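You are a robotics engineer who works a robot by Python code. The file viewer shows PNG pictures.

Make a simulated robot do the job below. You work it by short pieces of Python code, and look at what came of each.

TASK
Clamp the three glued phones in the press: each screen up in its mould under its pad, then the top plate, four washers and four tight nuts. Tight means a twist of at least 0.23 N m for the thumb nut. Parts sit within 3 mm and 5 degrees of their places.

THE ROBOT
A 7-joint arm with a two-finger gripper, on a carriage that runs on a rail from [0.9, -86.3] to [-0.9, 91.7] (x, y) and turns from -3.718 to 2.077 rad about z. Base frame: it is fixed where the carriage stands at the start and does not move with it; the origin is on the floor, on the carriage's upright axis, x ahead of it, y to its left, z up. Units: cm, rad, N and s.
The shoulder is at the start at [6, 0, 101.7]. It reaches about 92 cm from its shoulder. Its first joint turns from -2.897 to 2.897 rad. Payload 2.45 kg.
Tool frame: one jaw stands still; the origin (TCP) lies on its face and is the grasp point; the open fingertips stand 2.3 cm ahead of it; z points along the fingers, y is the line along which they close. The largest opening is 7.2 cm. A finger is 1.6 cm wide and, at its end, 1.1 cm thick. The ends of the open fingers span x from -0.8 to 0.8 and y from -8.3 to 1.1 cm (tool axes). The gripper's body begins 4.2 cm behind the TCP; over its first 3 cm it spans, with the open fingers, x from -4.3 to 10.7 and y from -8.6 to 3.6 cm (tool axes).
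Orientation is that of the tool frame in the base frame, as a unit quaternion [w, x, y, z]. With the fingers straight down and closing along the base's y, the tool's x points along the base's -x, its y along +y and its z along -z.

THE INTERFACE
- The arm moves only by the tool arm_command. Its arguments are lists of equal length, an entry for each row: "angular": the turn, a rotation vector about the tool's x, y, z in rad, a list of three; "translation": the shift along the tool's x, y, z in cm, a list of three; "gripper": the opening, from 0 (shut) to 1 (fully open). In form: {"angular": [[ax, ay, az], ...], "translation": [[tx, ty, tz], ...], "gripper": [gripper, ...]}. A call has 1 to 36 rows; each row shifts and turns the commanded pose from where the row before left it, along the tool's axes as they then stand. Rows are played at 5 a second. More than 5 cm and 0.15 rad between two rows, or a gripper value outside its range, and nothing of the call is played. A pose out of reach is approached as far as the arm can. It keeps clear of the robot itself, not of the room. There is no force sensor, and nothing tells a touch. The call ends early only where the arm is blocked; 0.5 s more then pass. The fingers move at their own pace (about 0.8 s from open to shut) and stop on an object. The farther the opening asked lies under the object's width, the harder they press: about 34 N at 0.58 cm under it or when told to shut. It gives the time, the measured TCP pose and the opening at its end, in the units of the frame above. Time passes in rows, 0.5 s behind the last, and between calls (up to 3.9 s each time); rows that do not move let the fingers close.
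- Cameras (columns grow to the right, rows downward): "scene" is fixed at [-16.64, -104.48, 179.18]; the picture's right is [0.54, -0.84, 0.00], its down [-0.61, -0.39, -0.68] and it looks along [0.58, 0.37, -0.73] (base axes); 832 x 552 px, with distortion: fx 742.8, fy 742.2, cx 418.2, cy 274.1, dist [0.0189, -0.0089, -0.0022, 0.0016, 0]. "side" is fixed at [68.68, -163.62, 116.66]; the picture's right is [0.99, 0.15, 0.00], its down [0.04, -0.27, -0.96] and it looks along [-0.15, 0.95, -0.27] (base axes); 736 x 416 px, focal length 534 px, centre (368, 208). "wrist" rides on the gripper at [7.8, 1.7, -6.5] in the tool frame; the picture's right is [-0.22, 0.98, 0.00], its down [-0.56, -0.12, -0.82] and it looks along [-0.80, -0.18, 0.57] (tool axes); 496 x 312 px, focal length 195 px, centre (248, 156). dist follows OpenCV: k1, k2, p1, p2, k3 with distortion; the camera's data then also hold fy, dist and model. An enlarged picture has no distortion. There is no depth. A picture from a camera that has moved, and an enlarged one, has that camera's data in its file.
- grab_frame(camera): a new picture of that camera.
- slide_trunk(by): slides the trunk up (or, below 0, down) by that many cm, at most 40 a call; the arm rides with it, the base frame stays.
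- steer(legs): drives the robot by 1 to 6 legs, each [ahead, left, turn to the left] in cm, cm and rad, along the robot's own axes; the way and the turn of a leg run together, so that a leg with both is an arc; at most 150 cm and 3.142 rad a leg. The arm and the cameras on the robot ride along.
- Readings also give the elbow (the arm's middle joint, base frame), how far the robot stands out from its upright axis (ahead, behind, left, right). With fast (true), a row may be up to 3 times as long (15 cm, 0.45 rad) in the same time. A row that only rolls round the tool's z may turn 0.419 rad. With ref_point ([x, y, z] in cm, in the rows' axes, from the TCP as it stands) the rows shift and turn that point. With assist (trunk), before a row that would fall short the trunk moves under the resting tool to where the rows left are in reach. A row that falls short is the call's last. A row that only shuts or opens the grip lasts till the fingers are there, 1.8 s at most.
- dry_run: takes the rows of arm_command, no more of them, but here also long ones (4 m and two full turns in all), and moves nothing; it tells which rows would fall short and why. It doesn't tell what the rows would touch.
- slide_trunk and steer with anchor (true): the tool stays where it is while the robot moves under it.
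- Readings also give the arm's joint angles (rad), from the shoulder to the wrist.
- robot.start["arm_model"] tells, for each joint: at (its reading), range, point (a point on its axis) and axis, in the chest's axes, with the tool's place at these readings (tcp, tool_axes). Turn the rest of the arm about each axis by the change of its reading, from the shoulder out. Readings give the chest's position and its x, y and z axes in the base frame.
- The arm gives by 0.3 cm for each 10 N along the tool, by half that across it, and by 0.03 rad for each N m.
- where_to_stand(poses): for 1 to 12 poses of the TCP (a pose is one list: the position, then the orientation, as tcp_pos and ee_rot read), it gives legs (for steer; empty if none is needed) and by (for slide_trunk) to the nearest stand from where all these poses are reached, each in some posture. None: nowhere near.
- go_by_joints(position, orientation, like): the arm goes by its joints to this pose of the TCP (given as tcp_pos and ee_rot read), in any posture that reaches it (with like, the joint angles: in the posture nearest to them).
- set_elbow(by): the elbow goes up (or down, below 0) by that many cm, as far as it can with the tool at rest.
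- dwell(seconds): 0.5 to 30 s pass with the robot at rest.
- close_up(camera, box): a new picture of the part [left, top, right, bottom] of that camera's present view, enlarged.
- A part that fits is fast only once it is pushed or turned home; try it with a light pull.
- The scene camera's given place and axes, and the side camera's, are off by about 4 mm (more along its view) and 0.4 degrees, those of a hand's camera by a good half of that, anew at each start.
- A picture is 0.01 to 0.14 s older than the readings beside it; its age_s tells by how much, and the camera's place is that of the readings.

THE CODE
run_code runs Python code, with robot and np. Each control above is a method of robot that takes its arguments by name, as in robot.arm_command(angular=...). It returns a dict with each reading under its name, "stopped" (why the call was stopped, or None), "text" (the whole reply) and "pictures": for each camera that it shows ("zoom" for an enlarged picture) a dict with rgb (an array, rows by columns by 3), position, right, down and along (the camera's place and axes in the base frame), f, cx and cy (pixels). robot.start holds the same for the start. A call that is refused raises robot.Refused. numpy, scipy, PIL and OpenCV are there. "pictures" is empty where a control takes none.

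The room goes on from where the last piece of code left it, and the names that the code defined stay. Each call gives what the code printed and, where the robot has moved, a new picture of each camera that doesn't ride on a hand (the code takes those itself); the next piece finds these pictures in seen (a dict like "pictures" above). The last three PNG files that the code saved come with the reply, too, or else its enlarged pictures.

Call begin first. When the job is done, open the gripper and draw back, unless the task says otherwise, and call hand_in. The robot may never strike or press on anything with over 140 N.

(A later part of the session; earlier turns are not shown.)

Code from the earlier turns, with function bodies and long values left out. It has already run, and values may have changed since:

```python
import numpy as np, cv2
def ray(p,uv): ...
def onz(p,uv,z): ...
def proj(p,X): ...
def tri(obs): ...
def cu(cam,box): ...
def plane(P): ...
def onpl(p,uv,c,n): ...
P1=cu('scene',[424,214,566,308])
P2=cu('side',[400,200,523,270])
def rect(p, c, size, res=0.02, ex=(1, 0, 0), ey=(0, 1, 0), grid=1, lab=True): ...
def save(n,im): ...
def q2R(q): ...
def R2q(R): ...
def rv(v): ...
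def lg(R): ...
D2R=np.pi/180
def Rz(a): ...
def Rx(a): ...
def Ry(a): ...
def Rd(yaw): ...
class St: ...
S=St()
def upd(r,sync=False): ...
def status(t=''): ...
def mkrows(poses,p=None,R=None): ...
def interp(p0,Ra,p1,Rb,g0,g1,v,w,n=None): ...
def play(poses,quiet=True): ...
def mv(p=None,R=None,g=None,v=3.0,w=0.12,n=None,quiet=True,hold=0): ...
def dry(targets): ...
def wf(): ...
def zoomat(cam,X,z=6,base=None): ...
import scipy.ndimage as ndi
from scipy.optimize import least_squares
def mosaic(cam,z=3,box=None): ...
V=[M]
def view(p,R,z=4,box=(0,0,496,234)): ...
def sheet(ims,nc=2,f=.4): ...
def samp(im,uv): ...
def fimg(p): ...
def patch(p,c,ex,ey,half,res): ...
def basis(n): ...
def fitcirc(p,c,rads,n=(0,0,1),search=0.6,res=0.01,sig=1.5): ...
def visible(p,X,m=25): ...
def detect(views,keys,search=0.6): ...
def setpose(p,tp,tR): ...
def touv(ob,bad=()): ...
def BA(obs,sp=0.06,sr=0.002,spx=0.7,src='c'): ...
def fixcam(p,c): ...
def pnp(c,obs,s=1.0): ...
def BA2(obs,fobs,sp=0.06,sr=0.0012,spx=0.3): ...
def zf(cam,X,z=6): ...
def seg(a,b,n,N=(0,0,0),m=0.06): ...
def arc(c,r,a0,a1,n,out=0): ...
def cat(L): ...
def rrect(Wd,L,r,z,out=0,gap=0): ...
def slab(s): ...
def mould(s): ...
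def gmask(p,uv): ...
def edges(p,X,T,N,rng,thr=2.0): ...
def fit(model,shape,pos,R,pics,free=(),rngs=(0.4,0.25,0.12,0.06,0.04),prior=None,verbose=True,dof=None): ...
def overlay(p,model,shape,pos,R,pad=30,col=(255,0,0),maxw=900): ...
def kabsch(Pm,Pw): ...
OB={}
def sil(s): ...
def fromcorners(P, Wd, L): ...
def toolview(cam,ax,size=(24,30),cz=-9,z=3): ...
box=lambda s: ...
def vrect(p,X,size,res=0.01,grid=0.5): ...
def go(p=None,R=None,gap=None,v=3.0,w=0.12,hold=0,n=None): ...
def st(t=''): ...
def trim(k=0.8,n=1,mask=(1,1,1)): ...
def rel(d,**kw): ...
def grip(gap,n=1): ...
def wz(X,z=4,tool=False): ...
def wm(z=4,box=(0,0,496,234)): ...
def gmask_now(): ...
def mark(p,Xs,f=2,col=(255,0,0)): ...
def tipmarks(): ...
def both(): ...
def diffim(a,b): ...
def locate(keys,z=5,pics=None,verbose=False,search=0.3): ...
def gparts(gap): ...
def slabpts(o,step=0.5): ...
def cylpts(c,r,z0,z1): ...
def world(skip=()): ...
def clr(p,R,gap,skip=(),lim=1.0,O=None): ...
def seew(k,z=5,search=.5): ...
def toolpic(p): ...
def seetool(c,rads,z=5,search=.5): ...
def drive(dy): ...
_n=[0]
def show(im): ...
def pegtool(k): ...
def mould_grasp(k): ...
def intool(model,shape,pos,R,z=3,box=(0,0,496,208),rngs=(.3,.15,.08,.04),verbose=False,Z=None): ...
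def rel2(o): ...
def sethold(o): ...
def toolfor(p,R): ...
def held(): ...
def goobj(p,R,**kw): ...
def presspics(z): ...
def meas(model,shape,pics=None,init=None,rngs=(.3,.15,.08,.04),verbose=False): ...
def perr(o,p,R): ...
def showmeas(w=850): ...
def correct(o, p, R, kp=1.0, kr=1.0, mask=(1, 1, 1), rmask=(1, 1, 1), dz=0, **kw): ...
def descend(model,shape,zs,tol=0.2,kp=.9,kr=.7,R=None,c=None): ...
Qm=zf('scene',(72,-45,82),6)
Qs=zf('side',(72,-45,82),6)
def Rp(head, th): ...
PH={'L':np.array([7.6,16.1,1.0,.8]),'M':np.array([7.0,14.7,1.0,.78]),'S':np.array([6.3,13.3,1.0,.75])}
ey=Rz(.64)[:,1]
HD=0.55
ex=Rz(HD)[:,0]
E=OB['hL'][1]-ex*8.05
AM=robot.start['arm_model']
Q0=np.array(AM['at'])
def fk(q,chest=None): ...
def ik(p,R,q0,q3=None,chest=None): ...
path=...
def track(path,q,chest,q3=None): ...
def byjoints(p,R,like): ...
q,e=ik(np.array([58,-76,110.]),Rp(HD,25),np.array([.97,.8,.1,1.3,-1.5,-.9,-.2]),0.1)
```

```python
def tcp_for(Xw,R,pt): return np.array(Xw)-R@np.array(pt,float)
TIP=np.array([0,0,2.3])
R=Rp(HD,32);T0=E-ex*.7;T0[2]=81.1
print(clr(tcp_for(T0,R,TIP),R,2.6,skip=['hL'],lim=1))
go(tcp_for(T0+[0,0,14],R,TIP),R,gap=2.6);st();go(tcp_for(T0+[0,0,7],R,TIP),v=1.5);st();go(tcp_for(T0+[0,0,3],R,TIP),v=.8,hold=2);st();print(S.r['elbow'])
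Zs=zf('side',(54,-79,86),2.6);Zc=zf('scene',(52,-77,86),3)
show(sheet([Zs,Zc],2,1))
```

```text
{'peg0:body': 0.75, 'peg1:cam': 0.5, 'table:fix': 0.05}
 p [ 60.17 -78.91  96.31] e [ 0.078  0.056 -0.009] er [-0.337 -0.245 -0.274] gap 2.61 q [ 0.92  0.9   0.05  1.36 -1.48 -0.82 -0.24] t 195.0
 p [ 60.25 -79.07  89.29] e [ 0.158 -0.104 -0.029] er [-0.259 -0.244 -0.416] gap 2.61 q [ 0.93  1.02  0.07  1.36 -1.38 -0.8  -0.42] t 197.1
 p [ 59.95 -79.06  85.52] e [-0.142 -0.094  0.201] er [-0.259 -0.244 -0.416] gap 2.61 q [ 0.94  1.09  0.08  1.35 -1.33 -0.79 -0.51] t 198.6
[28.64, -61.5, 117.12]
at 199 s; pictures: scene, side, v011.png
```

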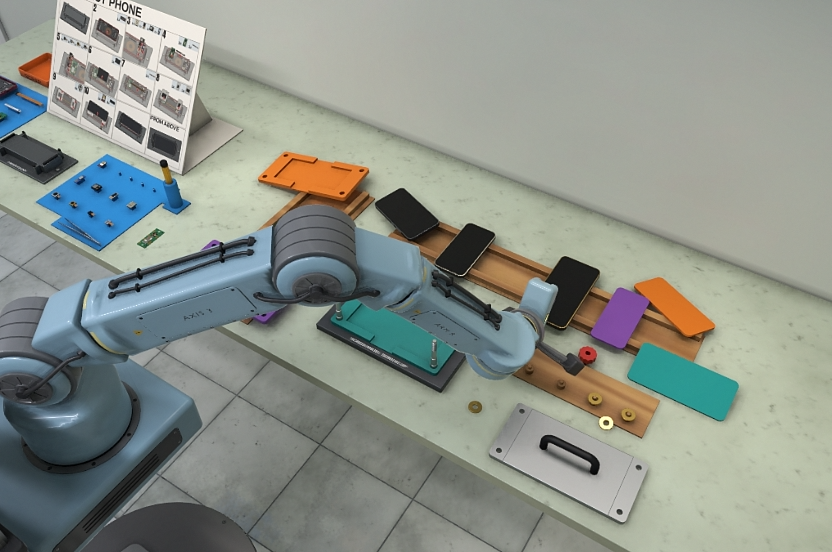

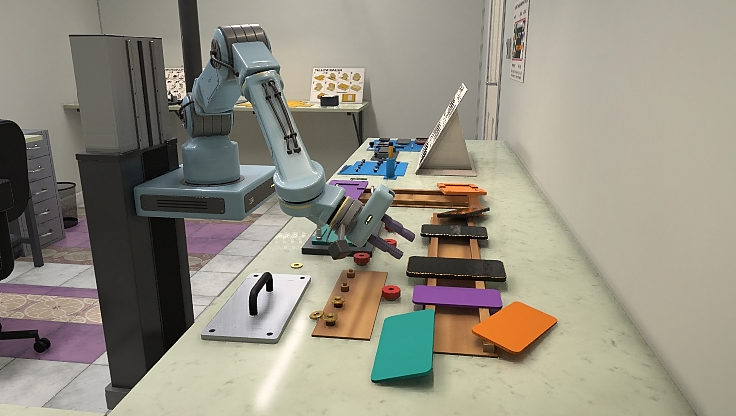

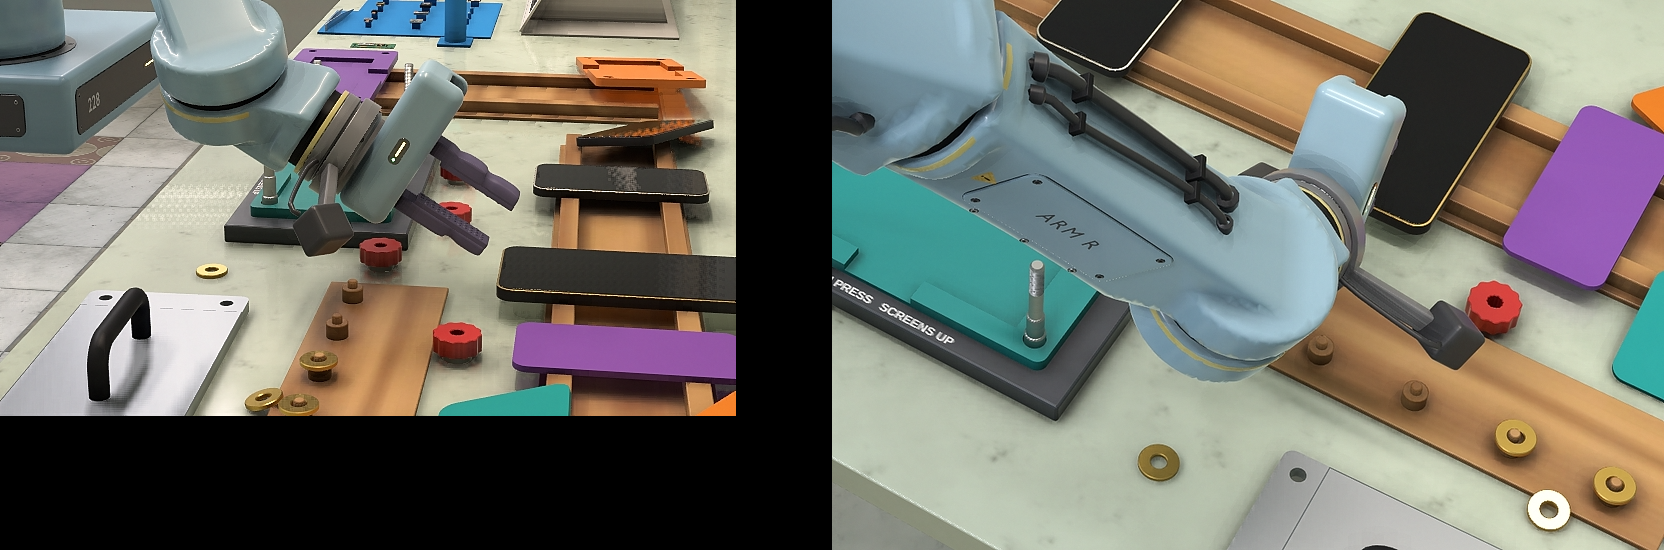

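```python
def tipw(pt=TIP): return S.p+S.R@np.array(pt,float)
trim(.6);go(tcp_for(T0+[0,0,.8],R,TIP),v=.5,hold=1);st();print(tipw())
go(tcp_for(T0+[0,0,.1],R,TIP),v=.25,hold=2);st();print(tipw())
def sidefit(o0,model=sil,extra=True):
    Zs=zf('side',o0[1],4.5);Zw=wm(2.5,(0,0,496,240));o=fit(model,o0[0],o0[1],o0[2],[Zs],rngs=(.3,.15,.08,.04));return o,Zs,Zw
def prof(Zs,c,size=(9,5.5),res=.01,hd=None):
    ex_=Rz(HD if hd is None else hd)[:,0]
    return rect(Zs,c,size,res,ex=ex_,ey=(0,0,1),grid=.5)
Zs=zf('side',(62.5,-79.7,82),6);Zw=wz((0,-.3,2.3),3,True)
show(sheet([prof(Zs,E-ey*.8+[0,0,.3],(8,5)),mark(Zw,[E,E+[0,0,.8],E-ey*2.8,E+ey*2.8,tipw()],1.6)],2,1))
```

```text
p [ 60.25 -79.04  83.07] e [ 0.158 -0.074 -0.049] er [0.158 0.049 0.001] gap 2.61 q [ 0.94  1.13  0.08  1.32 -1.32 -0.8  -0.52] t 200.7
[ 62.199 -79.018  81.85 ]
 p [ 60.11 -79.11  82.42] e [ 0.018 -0.144  0.001] er [0.158 0.049 0.001] gap 2.61 q [ 0.94  1.15  0.09  1.32 -1.31 -0.8  -0.54] t 201.7
[ 62.059 -79.088  81.2  ]
at 202 s; pictures: scene, side, v012.png
```

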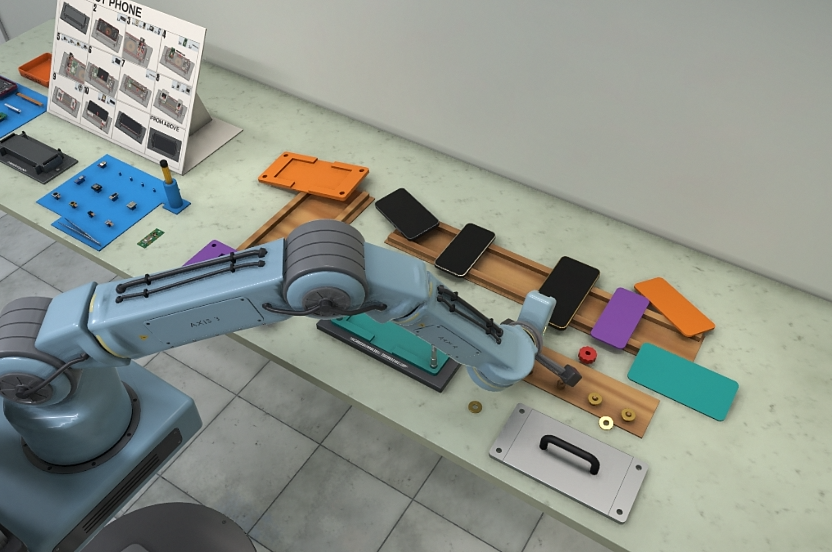

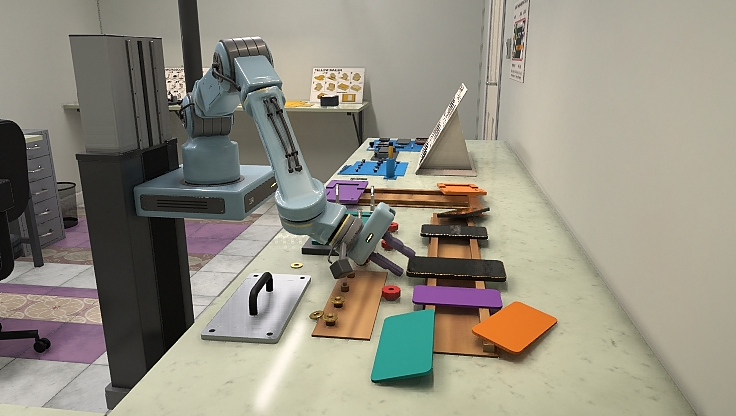

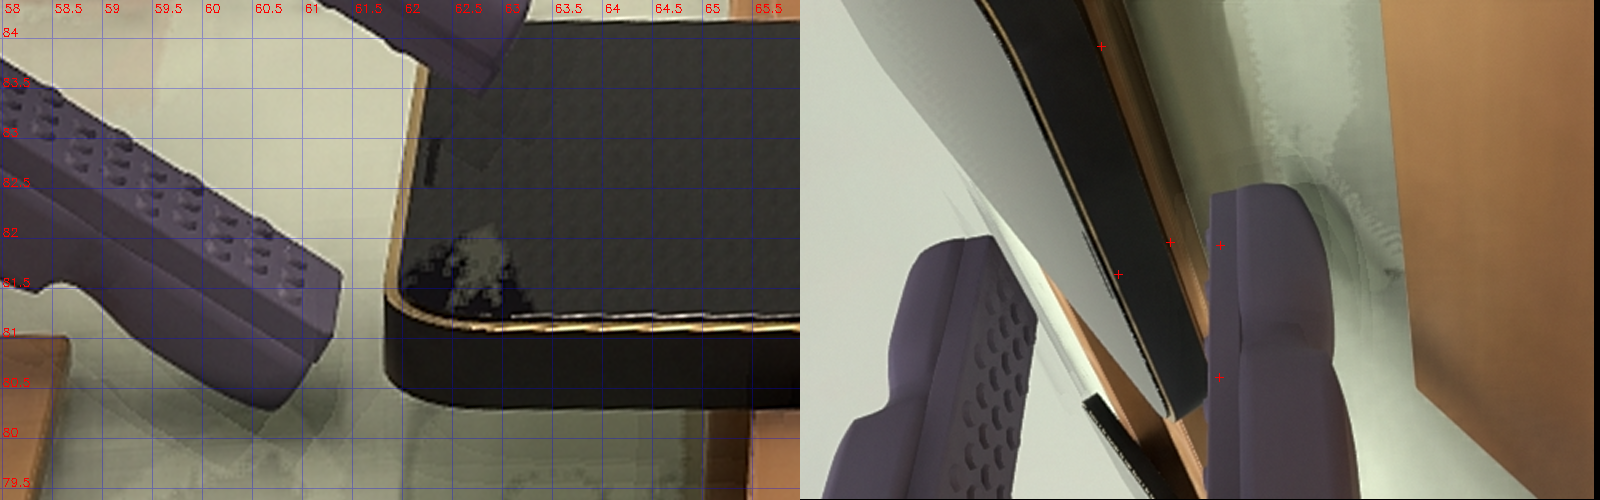

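```python
def look2(c=None):
    c=tipw() if c is None else c
    Zs=zf('side',c,6);Zw=wz((0,-.3,2.0),3,True);return Zs,Zw,prof(Zs,tipw((.8,0,2.3))+[0,0,.6],(8,5))
rel((0,0.08,-.2),v=.1,hold=1);rel(ex*1.0,v=.25,hold=2);st();print(tipw());Zs,Zw,pf=look2()
rel(ex*.55,v=.15,hold=2);st();print(tipw());Zs,Zw,pf2=look2()
show(sheet([pf,pf2,mark(Zw,[E,E+[0,0,.8],tipw()],1.6)],2,1))
```

```text
p [ 61.09 -78.92  82.01] e [-0.002 -0.044 -0.209] er [0.189 0.159 0.111] gap 2.61 q [ 0.92  1.16  0.08  1.29 -1.32 -0.79 -0.52] t 203.9
[ 63.037 -78.893  80.786]
 p [ 61.57 -78.96  82.07] e [-0.072 -0.089 -0.149] er [0.047 0.159 0.032] gap 2.61 q [ 0.92  1.17  0.08  1.27 -1.33 -0.78 -0.5 ] t 205.2
[ 63.517 -78.939  80.846]
at 205 s; pictures: scene, side, v013.png
```

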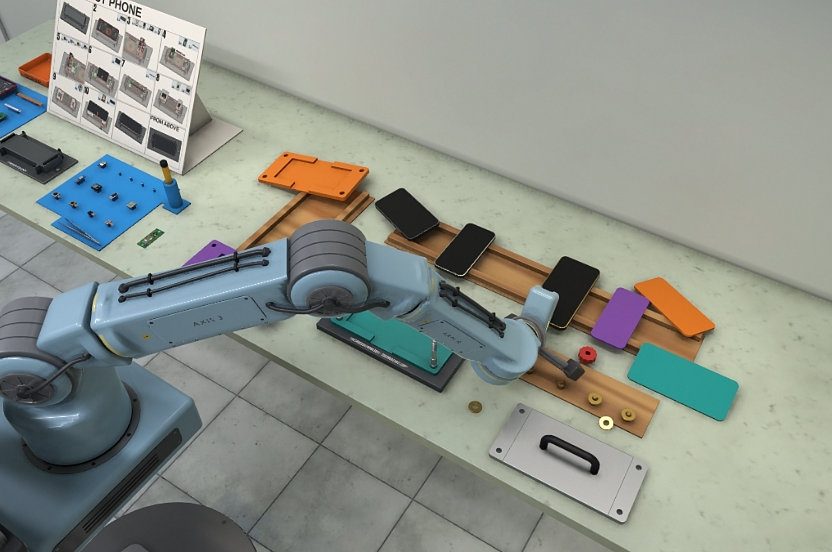

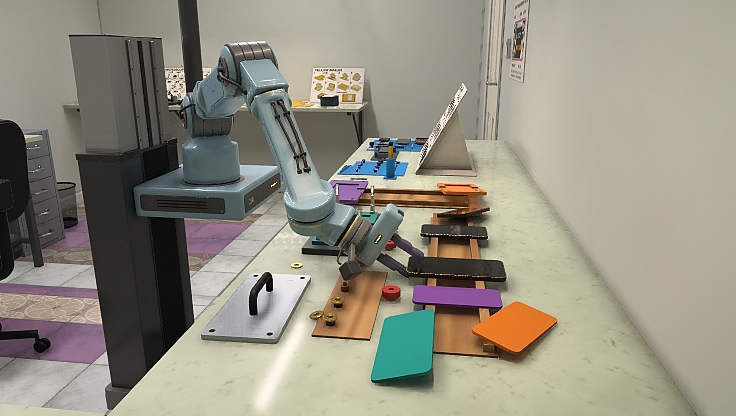

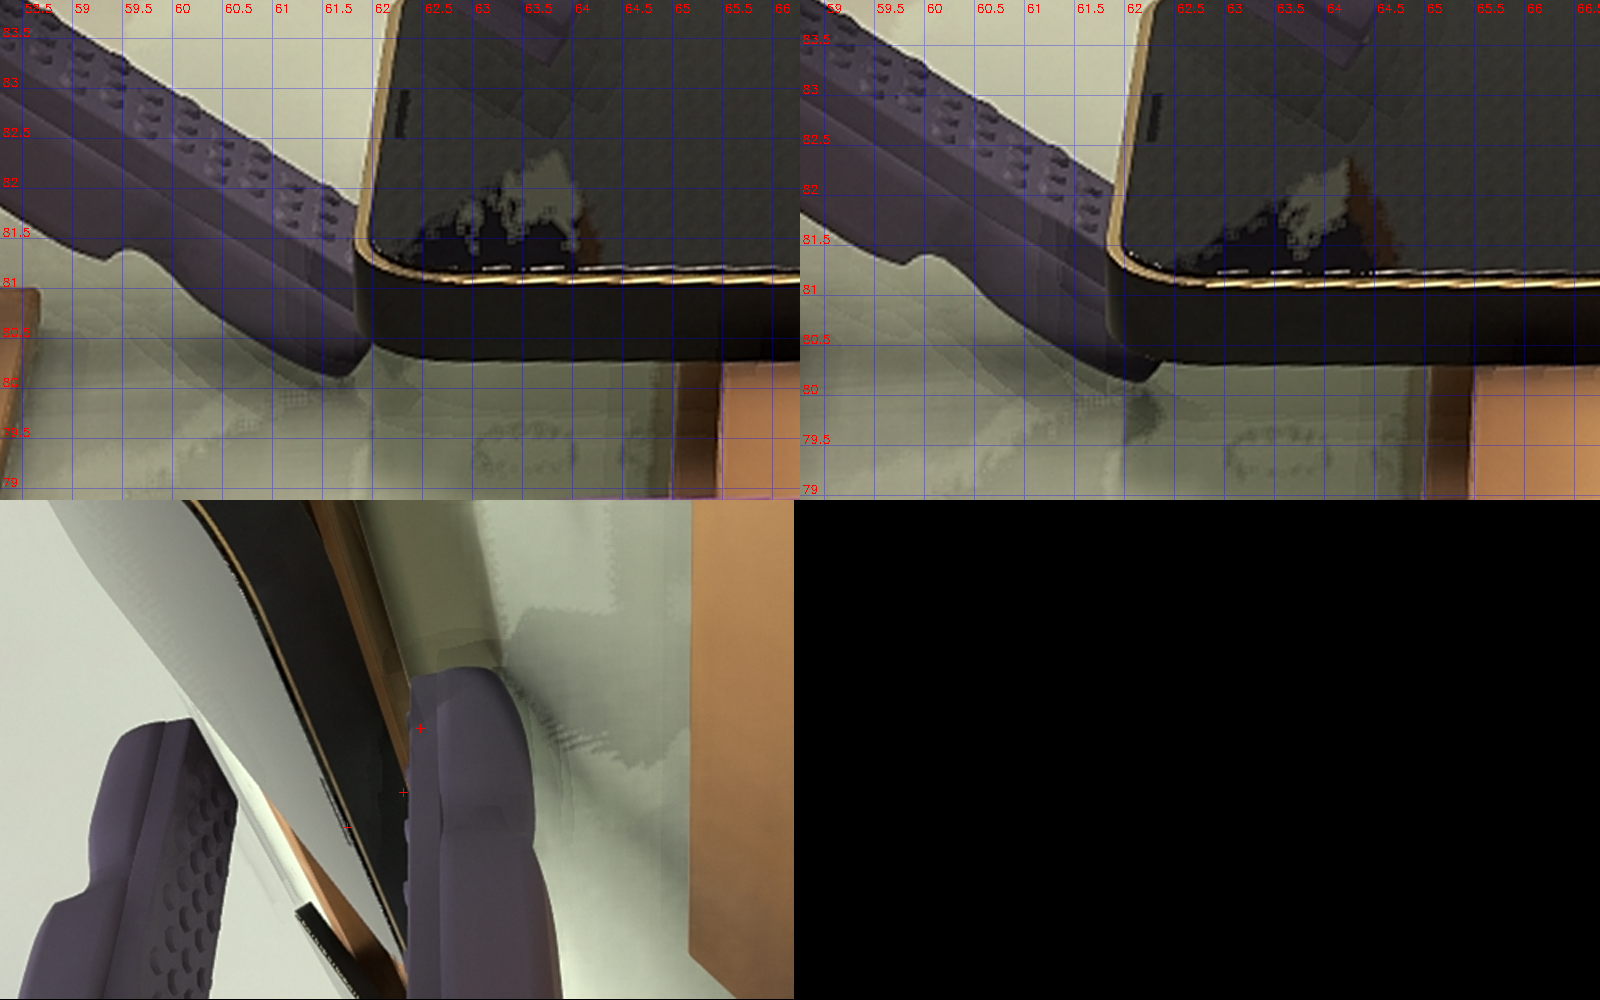

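```python
rel(ex*.15+[0,0,-.1],v=.1);rel(ex*.35,v=.12,hold=2);st();print(tipw());Zs,Zw,pf=look2()
o=fit(sil,PH['L'],*OB['hL'][1:],[zf('side',OB['hL'][1],4.5)],rngs=(.3,.15,.08,.04),prior=np.array([3,.02,.01,.0005,.0005,.002]))
E1=o[1]-ex*8.05;E1[2]=81.58;Et=S.R.T@(E1-S.p);print('edge in tool',Et)
CT=np.array([0,0,Et[2]]);C0=S.tp+S.tR@CT;Pv=np.array([75.3,C0[1],C0[2]]);rad=Pv[0]-C0[0];print(C0,rad)
def scoop(al,th): 
    R=Rp(HD,th);C=C0+ex*rad*(1-np.cos(al*D2R))+[0,0,rad*np.sin(al*D2R)];return tcp_for(C,R,CT),R
def via(poses,gap=None,hold=2,v=.4,w=.03):
    ps=[];p0,R0_=S.cp,S.cR;g=S.g if gap is None else gap/7.22
    for p,R in poses:
        p1,R1=np.array(p)+S.off,S.offR@R;ps+=interp(p0,R0_,p1,R1,g,g,v,w);p0,R0_=p1,R1
    S.tp,S.tR=np.array(poses[-1][0],float),poses[-1][1].copy();play(ps+[ps[-1]]*hold)
via([scoop(a,32-a*17/15) for a in np.arange(1,6.1,1)],v=.25);st()
Zs,Zw,pf2=look2();show(sheet([pf,pf2,Zw,zf('side',o[1],3.5)],2,1))
```

```text
p [ 62.04 -78.9   82.06] e [-0.102 -0.034 -0.059] er [ 0.087  0.12  -0.038] gap 2.61 q [ 0.91  1.18  0.08  1.25 -1.33 -0.78 -0.49] t 206.8
[ 63.988 -78.881  80.837]
fit pos [ 71.01  -78.861  82.388] yaw 90.46 tilt deg [ 0.156 -0.027] shape  n [54] inl 0.89
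edge in tool [ 0.047 -0.083  1.034]
[ 63.019 -78.857  81.571] 12.28098021477323
 p [ 62.22 -78.92  83.36] e [ 0.07  -0.054  0.065] er [ 0.168  0.051 -0.059] gap 2.61 q [ 0.96  1.18  0.15  1.28 -1.21 -0.84 -0.63] t 208.6
at 209 s; pictures: scene, side, v014.png
```

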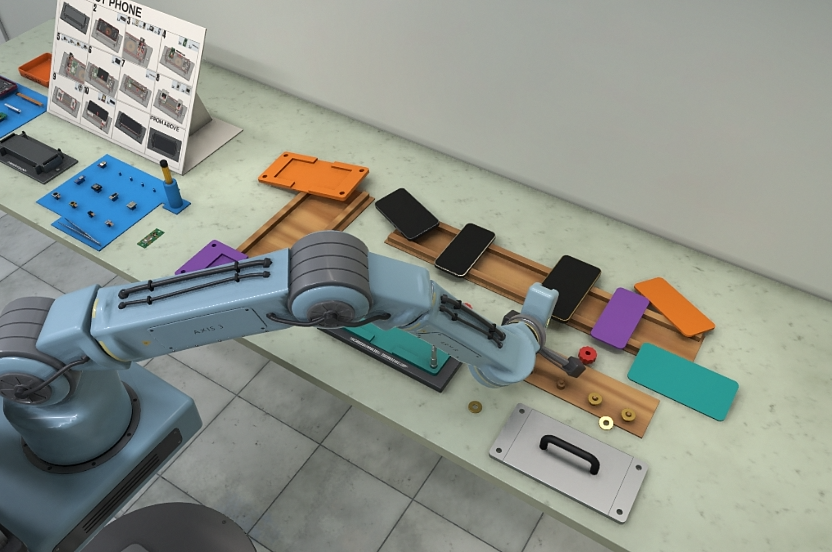

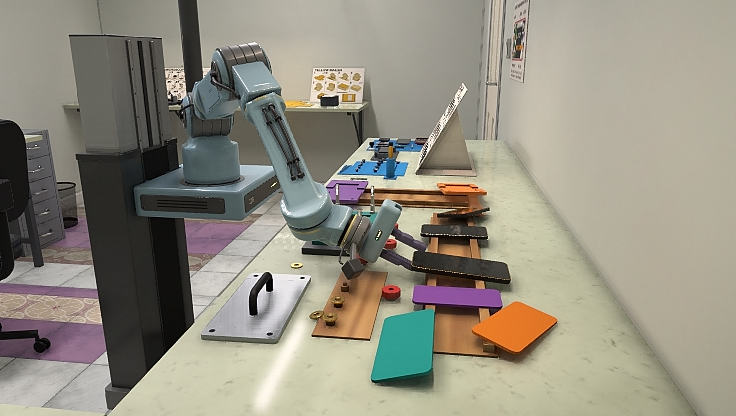

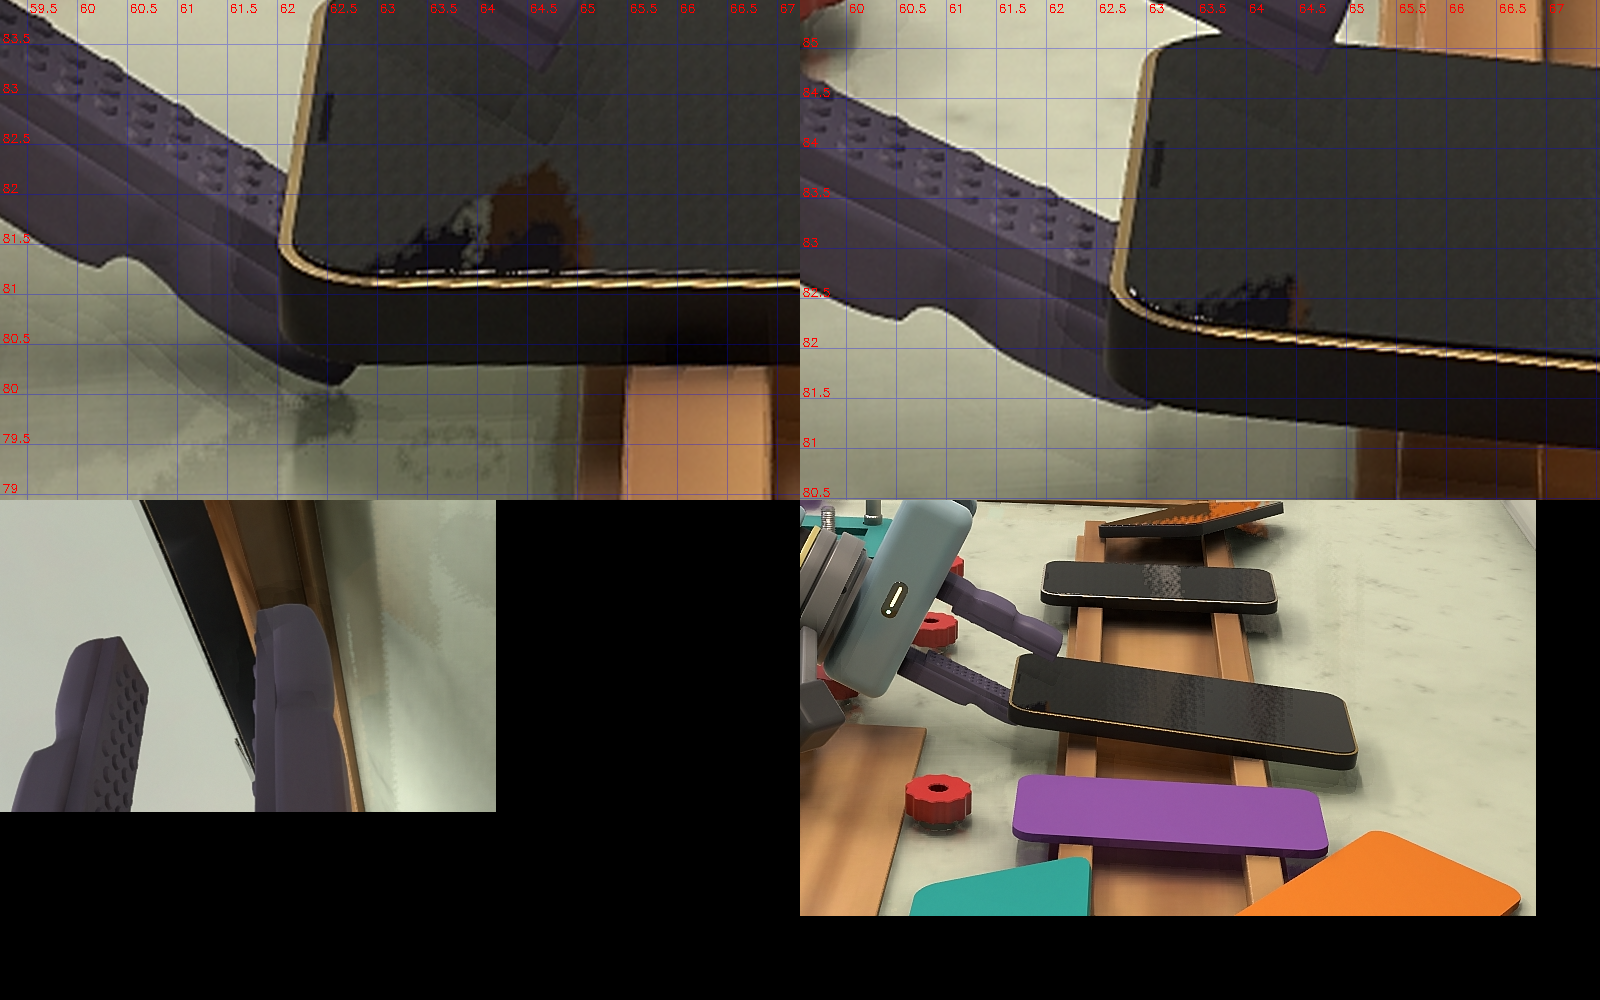

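```python
def Rphone(hd,al): return Rz(hd)@Ry(al)@Rz(90)
def fitL(c,R,extra=(),prior=None,rngs=(.5,.3,.15,.08,.04)):
    S.pics=[zf('side',c,4.5),zf('scene',c,5)]+list(extra);S.model=sil
    S.o=fit(sil,PH['L'],c,R,S.pics,rngs=rngs,prior=prior);return S.o
def edge_in_tool(o,sgn=1,L=8.05,T=.8): return S.R.T@(o[1]+o[2]@np.array([0,sgn*L,-T])-S.p)
o=fitL(np.array([71.45,-78.86,82.72]),Rphone(.5,5.3));print(edge_in_tool(o));showmeas(700)
```

```text
fit pos [ 71.653 -78.625  82.657] yaw 90.14 tilt deg [0.197 5.137] shape  n [58, 57] inl 0.76
[-0.262  0.13   1.55 ]
at 209 s; pictures: v015.png
```

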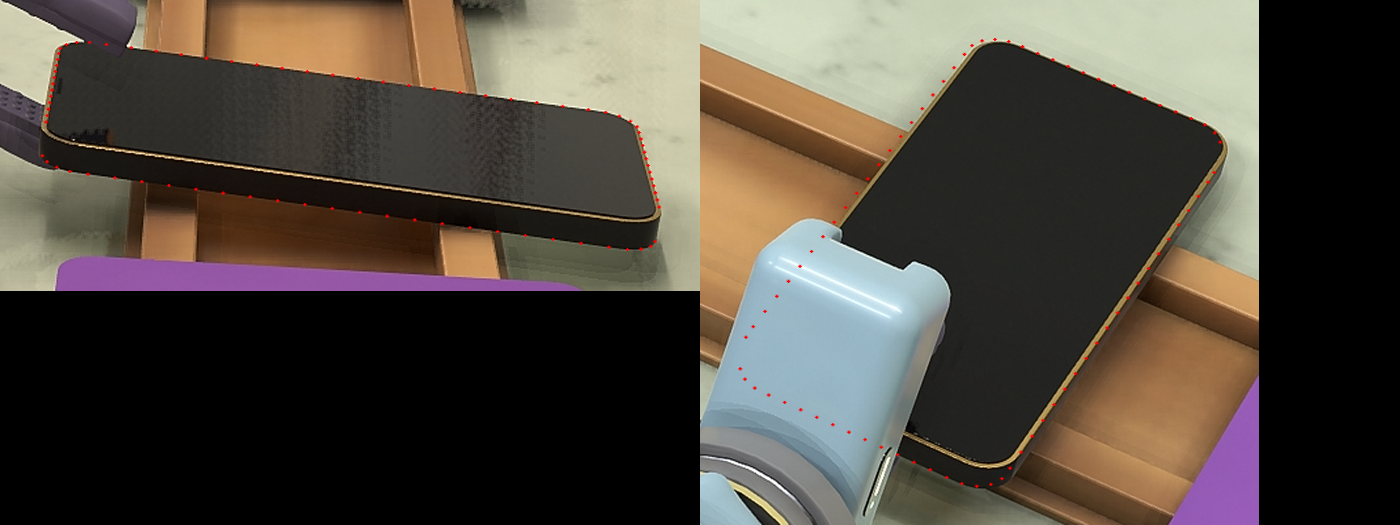

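```python
# outline plus the screen's edge inside the bezel
def phone(s): return cat([rrect(s[0],s[1],s[2],-s[5],-1),rrect(s[0],s[1],s[2],-s[3],1),rrect(s[0]-2*s[4],s[1]-2*s[4],s[2]-s[4],0)])
oo=fit(phone,(7.6,16.1,1.0,.8,.15,.04),(70.674,-69.037,82.38),Rz(90.64),[P1,P2,V[5],V[8],V[9]],range(6),rngs=(.06,.04,.03))
oo2=fit(phone,(6.3,13.3,1.0,.75,.15,.04),(70.54,-59.1,82.33),Rz(90.64),[P1,P2,V[5],V[8]],range(6),rngs=(.06,.04,.03))
show(sheet([prof(P2,(62.62,-72,82),(4,2.5),.005),rect(P1,(63.5,-72,82.38),(4,2.5),.005,grid=.5),overlay(P1,phone,*oo,maxw=700)],3,1))
```

```text
fit pos [ 70.685 -69.034  82.399] yaw 90.65 tilt deg [ 0.418 -0.027] shape [ 7.688 16.148  1.024  0.788  0.123  0.039] n [157, 134, 149, 133, 78] inl 0.56
fit pos [ 70.567 -59.091  82.308] yaw 90.62 tilt deg [ 0.623 -0.043] shape [ 6.276 13.281  1.007  0.691  0.095  0.03 ] n [158, 135, 157, 134] inl 0.47
at 209 s; pictures: none, as the robot has not moved
```

View /workdir/runs/start0/v016.png

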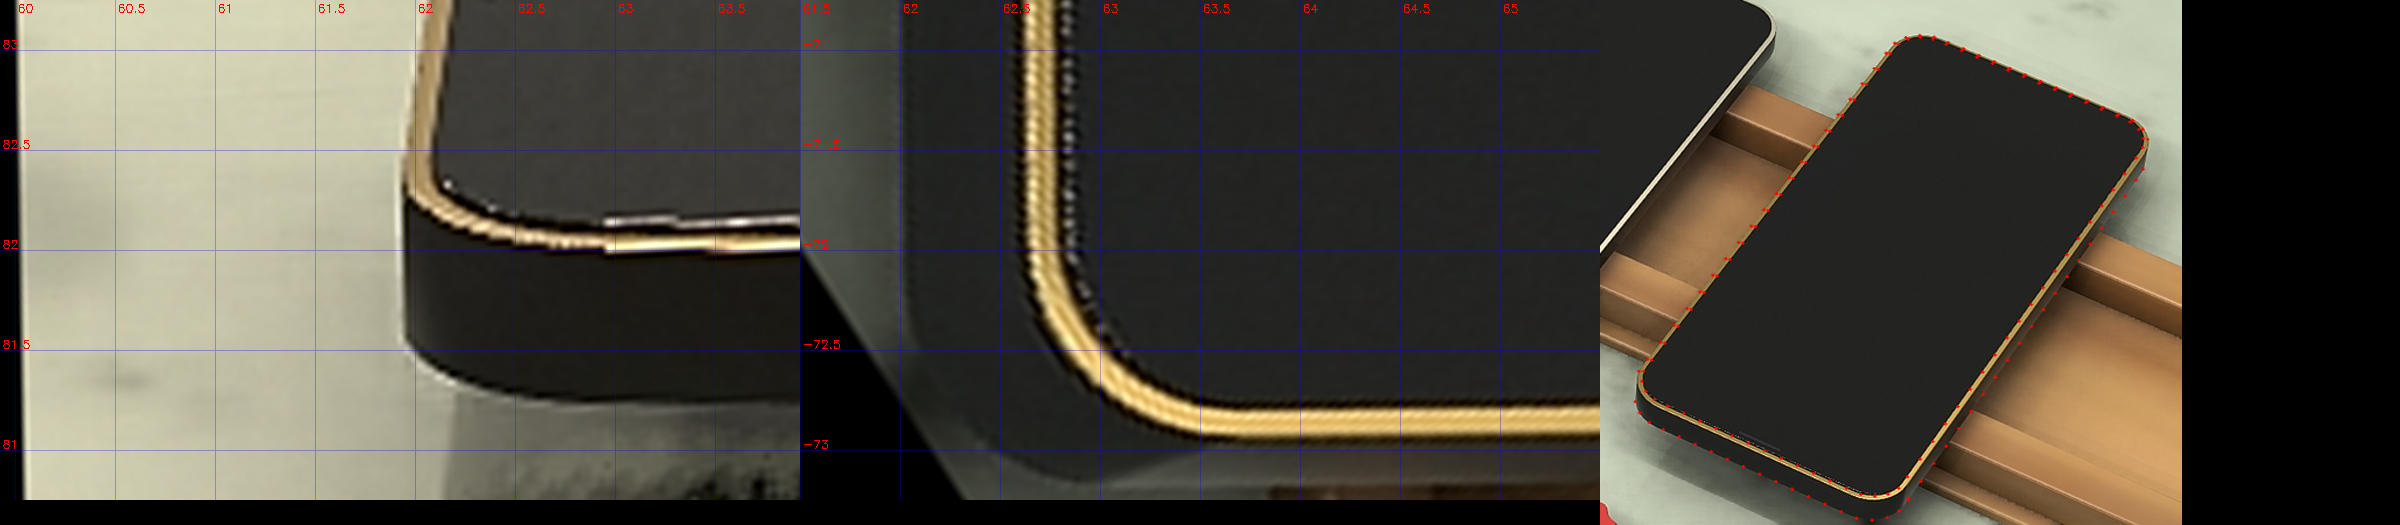

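```python
def show(im):
    im=np.asarray(im).astype(np.uint8)
    if max(im.shape[:2])>1900: f=1900/max(im.shape[:2]);im=cv2.resize(im,None,fx=f,fy=f,interpolation=cv2.INTER_AREA)
    _n[0]+=1;save('v%03d'%_n[0],im)
_edges0=edges;POL=[None]
def edges(p,X,T,N,rng,thr=2.0):
    if POL[0] is None: return _edges0(p,X,T,N,rng,thr)
    O=POL[0](X,T)
    d=X-p['position'];dist=np.linalg.norm(d,axis=1);front=d@p['along']>1
    uv=proj(p,X);t=proj(p,X+T*0.01)-uv;t/=np.linalg.norm(t,axis=1,keepdims=True)+1e-12;n=np.stack([-t[:,1],t[:,0]],1)
    n*=np.sign(((proj(p,X+O*0.01)-uv)*n).sum(1))[:,None]
    ok=front&gmask(p,np.nan_to_num(uv))&((np.abs(N).sum(1)==0)|((N*-d).sum(1)/dist>0.1));idx=np.where(ok)[0]
    if not len(idx): return idx,uv[idx],n[idx],dist[idx]
    rp=np.maximum(rng*p['f']/np.median(d[idx]@p['along']),2.0);s=np.arange(-rp-2,rp+2.01,0.25)
    pts=uv[idx,None,None]+s[None,:,None,None]*n[idx,None,None]+np.array([-2,-1,0,1,2.])[None,None,:,None]*t[idx,None,None]
    v=samp(fimg(p),pts).mean((2,3));g=ndi.gaussian_filter1d(v,2.5,axis=1,order=1)*4;lg_=g/(ndi.gaussian_filter1d(v,4,axis=1)+15)
    ismax=(g>=np.roll(g,1,1))&(g>=np.roll(g,-1,1))&(np.abs(s)<=rp)&(g>thr*1.5)
    sc=lg_*ismax;cand=sc>0.55*sc.max(1,keepdims=True);j=np.clip(cand.argmax(1),1,len(s)-2);r=np.arange(len(idx))
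    gg=g[r,j];den=g[r,j-1]-2*gg+g[r,j+1];off=s[j]+0.25*np.where(den<-1e-9,0.5*(g[r,j-1]-g[r,j+1])/np.minimum(den,-1e-9),0)
    k=sc.max(1)>0;idx=idx[k]
    return idx,uv[idx]+off[k,None]*n[idx],n[idx],(d[idx]@p['along'])
def phone(s): return cat([rrect(s[0],s[1],s[2],-s[3],1),rrect(s[0]-2*s[4],s[1]-2*s[4],s[2]-s[4],0,-1),rrect(s[0]-2*s[4],s[1]-2*s[4],s[2]-s[4],-s[5],1)])
def fitph(shape,pos,R,pics,*a,**k):
    c=np.array(pos,float);nz=R[:,2]
    def outw(X,T):
        O=np.cross(T,nz);return O*np.sign(((X-c)*O).sum(1))[:,None]
    POL[0]=outw
    try: o=fit(phone,shape,pos,R,pics,*a,**k)
    finally: POL[0]=None
    S.o=o;S.pics=pics;S.model=phone;return o
oo=fitph((7.6,16.1,1.0,.8,.12,.04),(70.674,-69.037,82.38),Rz(90.64),[P1,P2,V[5],V[8],V[9]],range(6),rngs=(.2,.1,.06,.04))
oo2=fitph((6.3,13.3,1.0,.75,.12,.04),(70.54,-59.1,82.33),Rz(90.64),[P1,P2,V[5],V[8]],range(6),rngs=(.2,.1,.06,.04))
pm=[Qm,Qs,V[7],V[8],V[6],V[5]]
oo3=fitph((7.0,14.7,1.0,.78,.12,.04),(73.03,-44.2,82.25),Rx(-11)@Ry(-8)@Rz(-25),pm,rngs=(.8,.5,.25,.12))
oo3=fitph(*oo3,pm,range(6),rngs=(.2,.1,.06,.04))
show(sheet([overlay(Qm,phone,*oo3,maxw=700),overlay(Qs,phone,*oo3,maxw=700)],2,1))
```

```text
fit pos [ 70.706 -69.044  82.458] yaw 90.66 tilt deg [-0.047 -0.011] shape [ 7.655 16.177  1.053  0.87   0.13   0.094] n [113, 82, 116, 100, 25] inl 0.74
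fit pos [ 70.595 -59.037  82.33 ] yaw 90.64 tilt deg [ 0.007 -0.028] shape [ 6.374 13.373  1.058  0.74   0.128  0.068] n [109, 64, 116, 91] inl 0.82
fit pos [ 72.939 -44.161  82.261] yaw -25.01 tilt deg [-11.158  -6.25 ] shape  n [103, 107, 68, 74, 84, 55] inl 0.68
fit pos [ 72.952 -44.155  82.264] yaw -25.11 tilt deg [-11.168  -6.102] shape [ 7.066 14.794  1.052  0.785  0.119  0.052] n [100, 108, 68, 73, 83, 55] inl 0.80
at 209 s; pictures: v017.png
```

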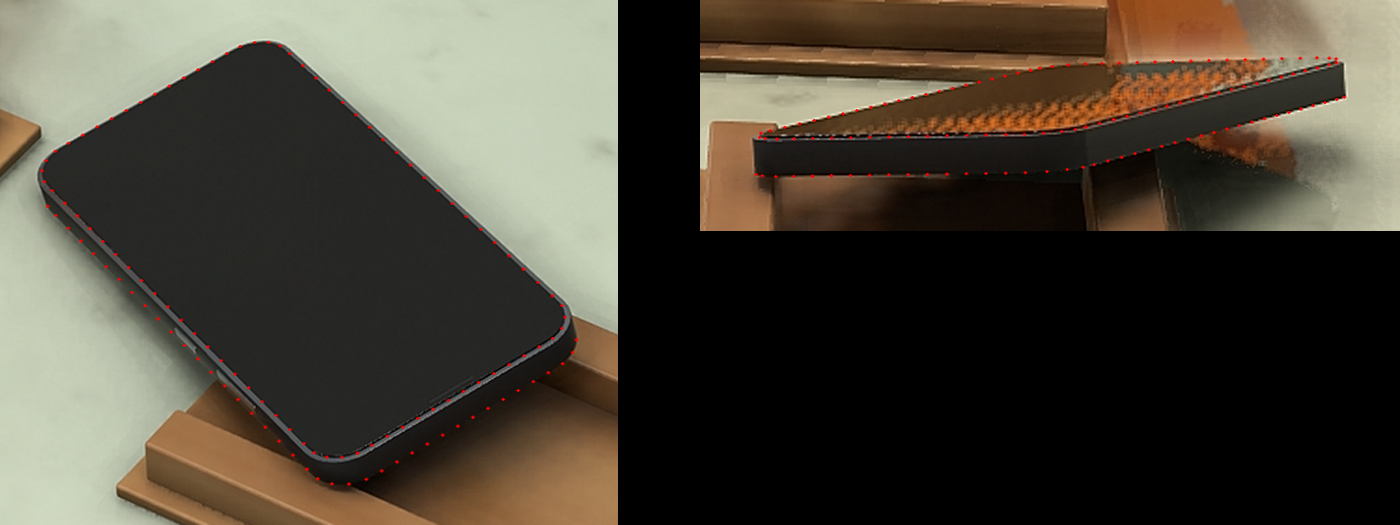

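```python
PH={'L':np.array([7.67,16.18,1.05,.87,.128,.08]),'M':np.array([7.07,14.78,1.05,.79,.125,.065]),'S':np.array([6.37,13.38,1.05,.745,.125,.065])}
OB['hM']=fitph(PH['M'],*oo3[1:],pm,rngs=(.1,.06,.04));OB['hS']=(PH['S'],oo2[1],Rz(90.64))
def fitL(c,R,extra=(),rngs=(.5,.3,.15,.08,.04),**k): return fitph(PH['L'],c,R,[zf('side',c,4.5),zf('scene',c,5)]+list(extra),rngs=rngs,**k)
def edge_in_tool(o): return S.R.T@(o[1]+o[2]@np.array([0,8.09,-.87])-S.p)
o=fitL(np.array([71.6,-78.86,82.75]),Rphone(.5,5.2));print(edge_in_tool(o))
print(grip(.75,3));o=fitL(o[1],o[2]);Et=edge_in_tool(o);print(Et);showmeas(700)
```

```text
fit pos [ 72.953 -44.152  82.268] yaw -25.11 tilt deg [-11.189  -6.133] shape  n [100, 109, 68, 73, 83, 55] inl 0.75
fit pos [ 71.607 -78.788  82.787] yaw 90.25 tilt deg [-0.173  5.171] shape  n [93, 79] inl 0.94
[-0.084  0.108  1.435]
1.16
fit pos [ 71.613 -78.798  82.791] yaw 90.33 tilt deg [-0.175  5.226] shape  n [91, 80] inl 0.95
[-0.082  0.121  1.452]
at 210 s; pictures: scene, side, v018.png
```

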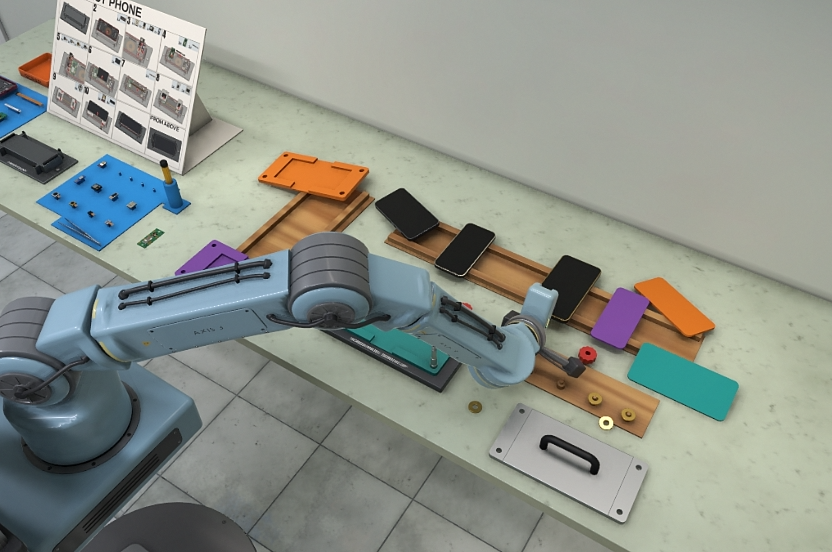

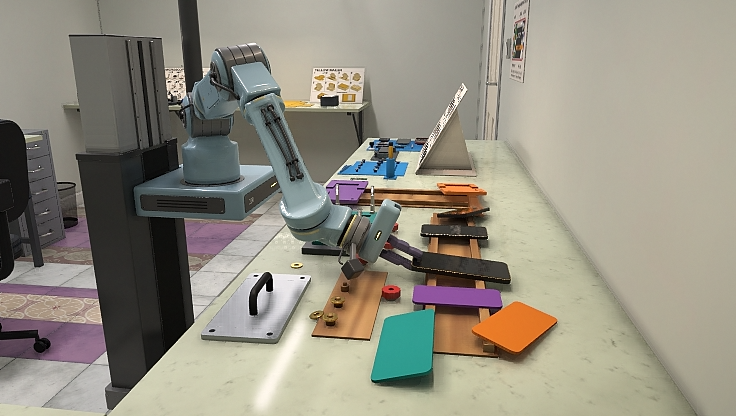

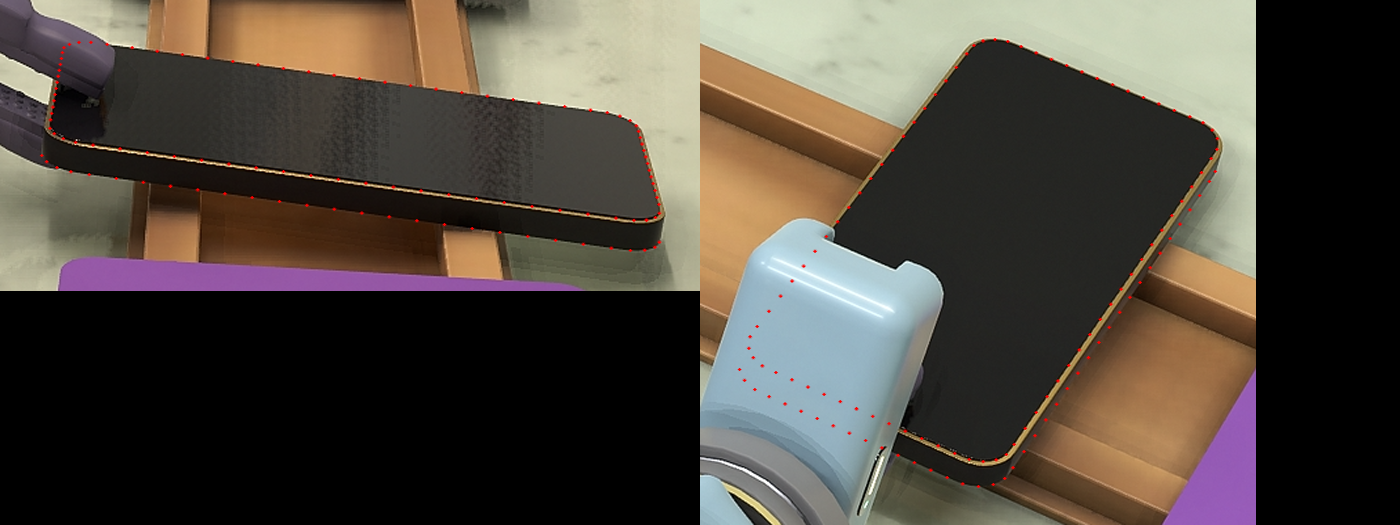

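```python
CT=np.array([0,0,1.4]);C1=S.tp+S.tR@CT;al0=5.2;rad=(75.3-63.5)/np.cos(al0*D2R)
def scoop(al,th):
    R=Rp(HD,th);C=C1+ex*rad*(np.cos(al0*D2R)-np.cos(al*D2R))+[0,0,rad*(np.sin(al*D2R)-np.sin(al0*D2R))];return tcp_for(C,R,CT),R
def guess(al):
    R=Rphone(.4,al);return S.p+S.R@Et-R@np.array([0,8.09,-.87]),R
via([scoop(al0+a,25.2-a) for a in np.arange(1,5.1,1)],v=.25,gap=.6);st();o=fitL(*guess(10.2));Et=edge_in_tool(o);print(Et)
assert Et[2]<1.7
via([scoop(al0+a,25.2-a) for a in np.arange(6,10.1,1)],v=.25,gap=.45);st();o=fitL(*guess(15.2));Et=edge_in_tool(o);print(Et);showmeas(700)
```

```text
p [ 62.38 -78.93  84.05] e [ 0.138 -0.065 -0.156] er [-0.124 -0.165  0.054] gap 1.05 q [ 1.    1.19  0.2   1.29 -1.13 -0.89 -0.7 ] t 211.5
fit pos [ 71.725 -78.823  83.067] yaw 90.60 tilt deg [-0.225  9.521] shape  n [90, 85] inl 0.89
[-0.011  0.046  1.32 ]
 p [ 62.52 -79.05  85.02] e [ 0.088 -0.187 -0.079] er [-0.117 -0.091 -0.13 ] gap 0.8 q [ 1.03  1.21  0.25  1.3  -1.06 -0.95 -0.77] t 213.0
fit pos [ 71.839 -78.785  83.376] yaw 90.25 tilt deg [-0.278 14.323] shape  n [90, 83] inl 0.91
[-0.226  0.116  1.347]
at 213 s; pictures: scene, side, v019.png
```

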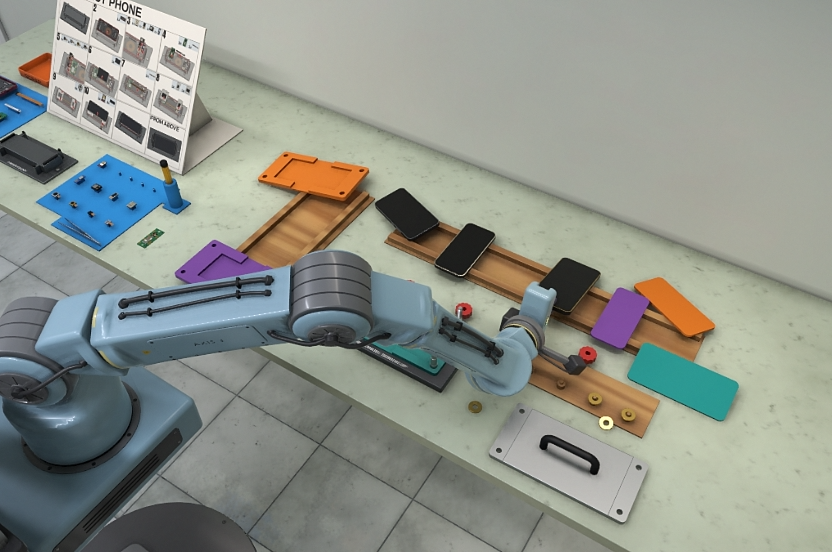

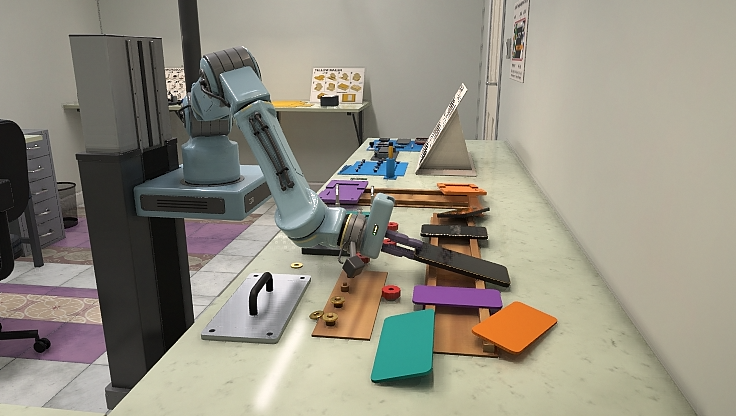

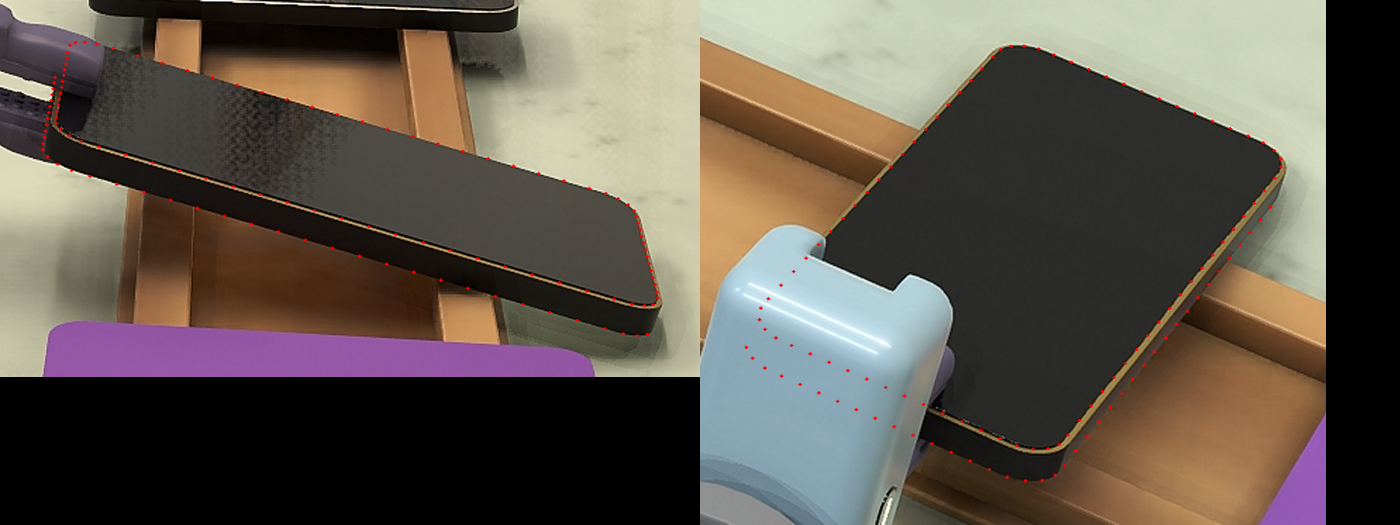

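```python
print(grip(0,2));sethold(o);rel((0,0,.7),v=.15,hold=3);st();o=fitL(*held());print(edge_in_tool(o),lg(S.h[1].T@S.R.T@o[2])/D2R)
robot.dwell(seconds=4);o=fitL(o[1],o[2]);print(edge_in_tool(o),lg(S.h[1].T@S.R.T@o[2])/D2R);showmeas(700)
```

```text
0.8
 p [ 62.39 -79.04  85.54] e [-0.042 -0.177 -0.259] er [-0.119  0.363 -0.13 ] gap 0.8 q [ 1.03  1.19  0.25  1.3  -1.07 -0.94 -0.75] t 215.3
fit pos [ 71.773 -78.875  83.853] yaw 90.27 tilt deg [-0.331 15.628] shape  n [89, 84] inl 0.91
[-0.125 -0.06   1.399] [0.898 0.048 0.002]
fit pos [ 71.758 -78.882  83.868] yaw 90.30 tilt deg [-0.359 15.712] shape  n [90, 84] inl 0.91
[-0.114 -0.083  1.379] [0.986 0.076 0.031]
at 219 s; pictures: scene, side, v020.png
```

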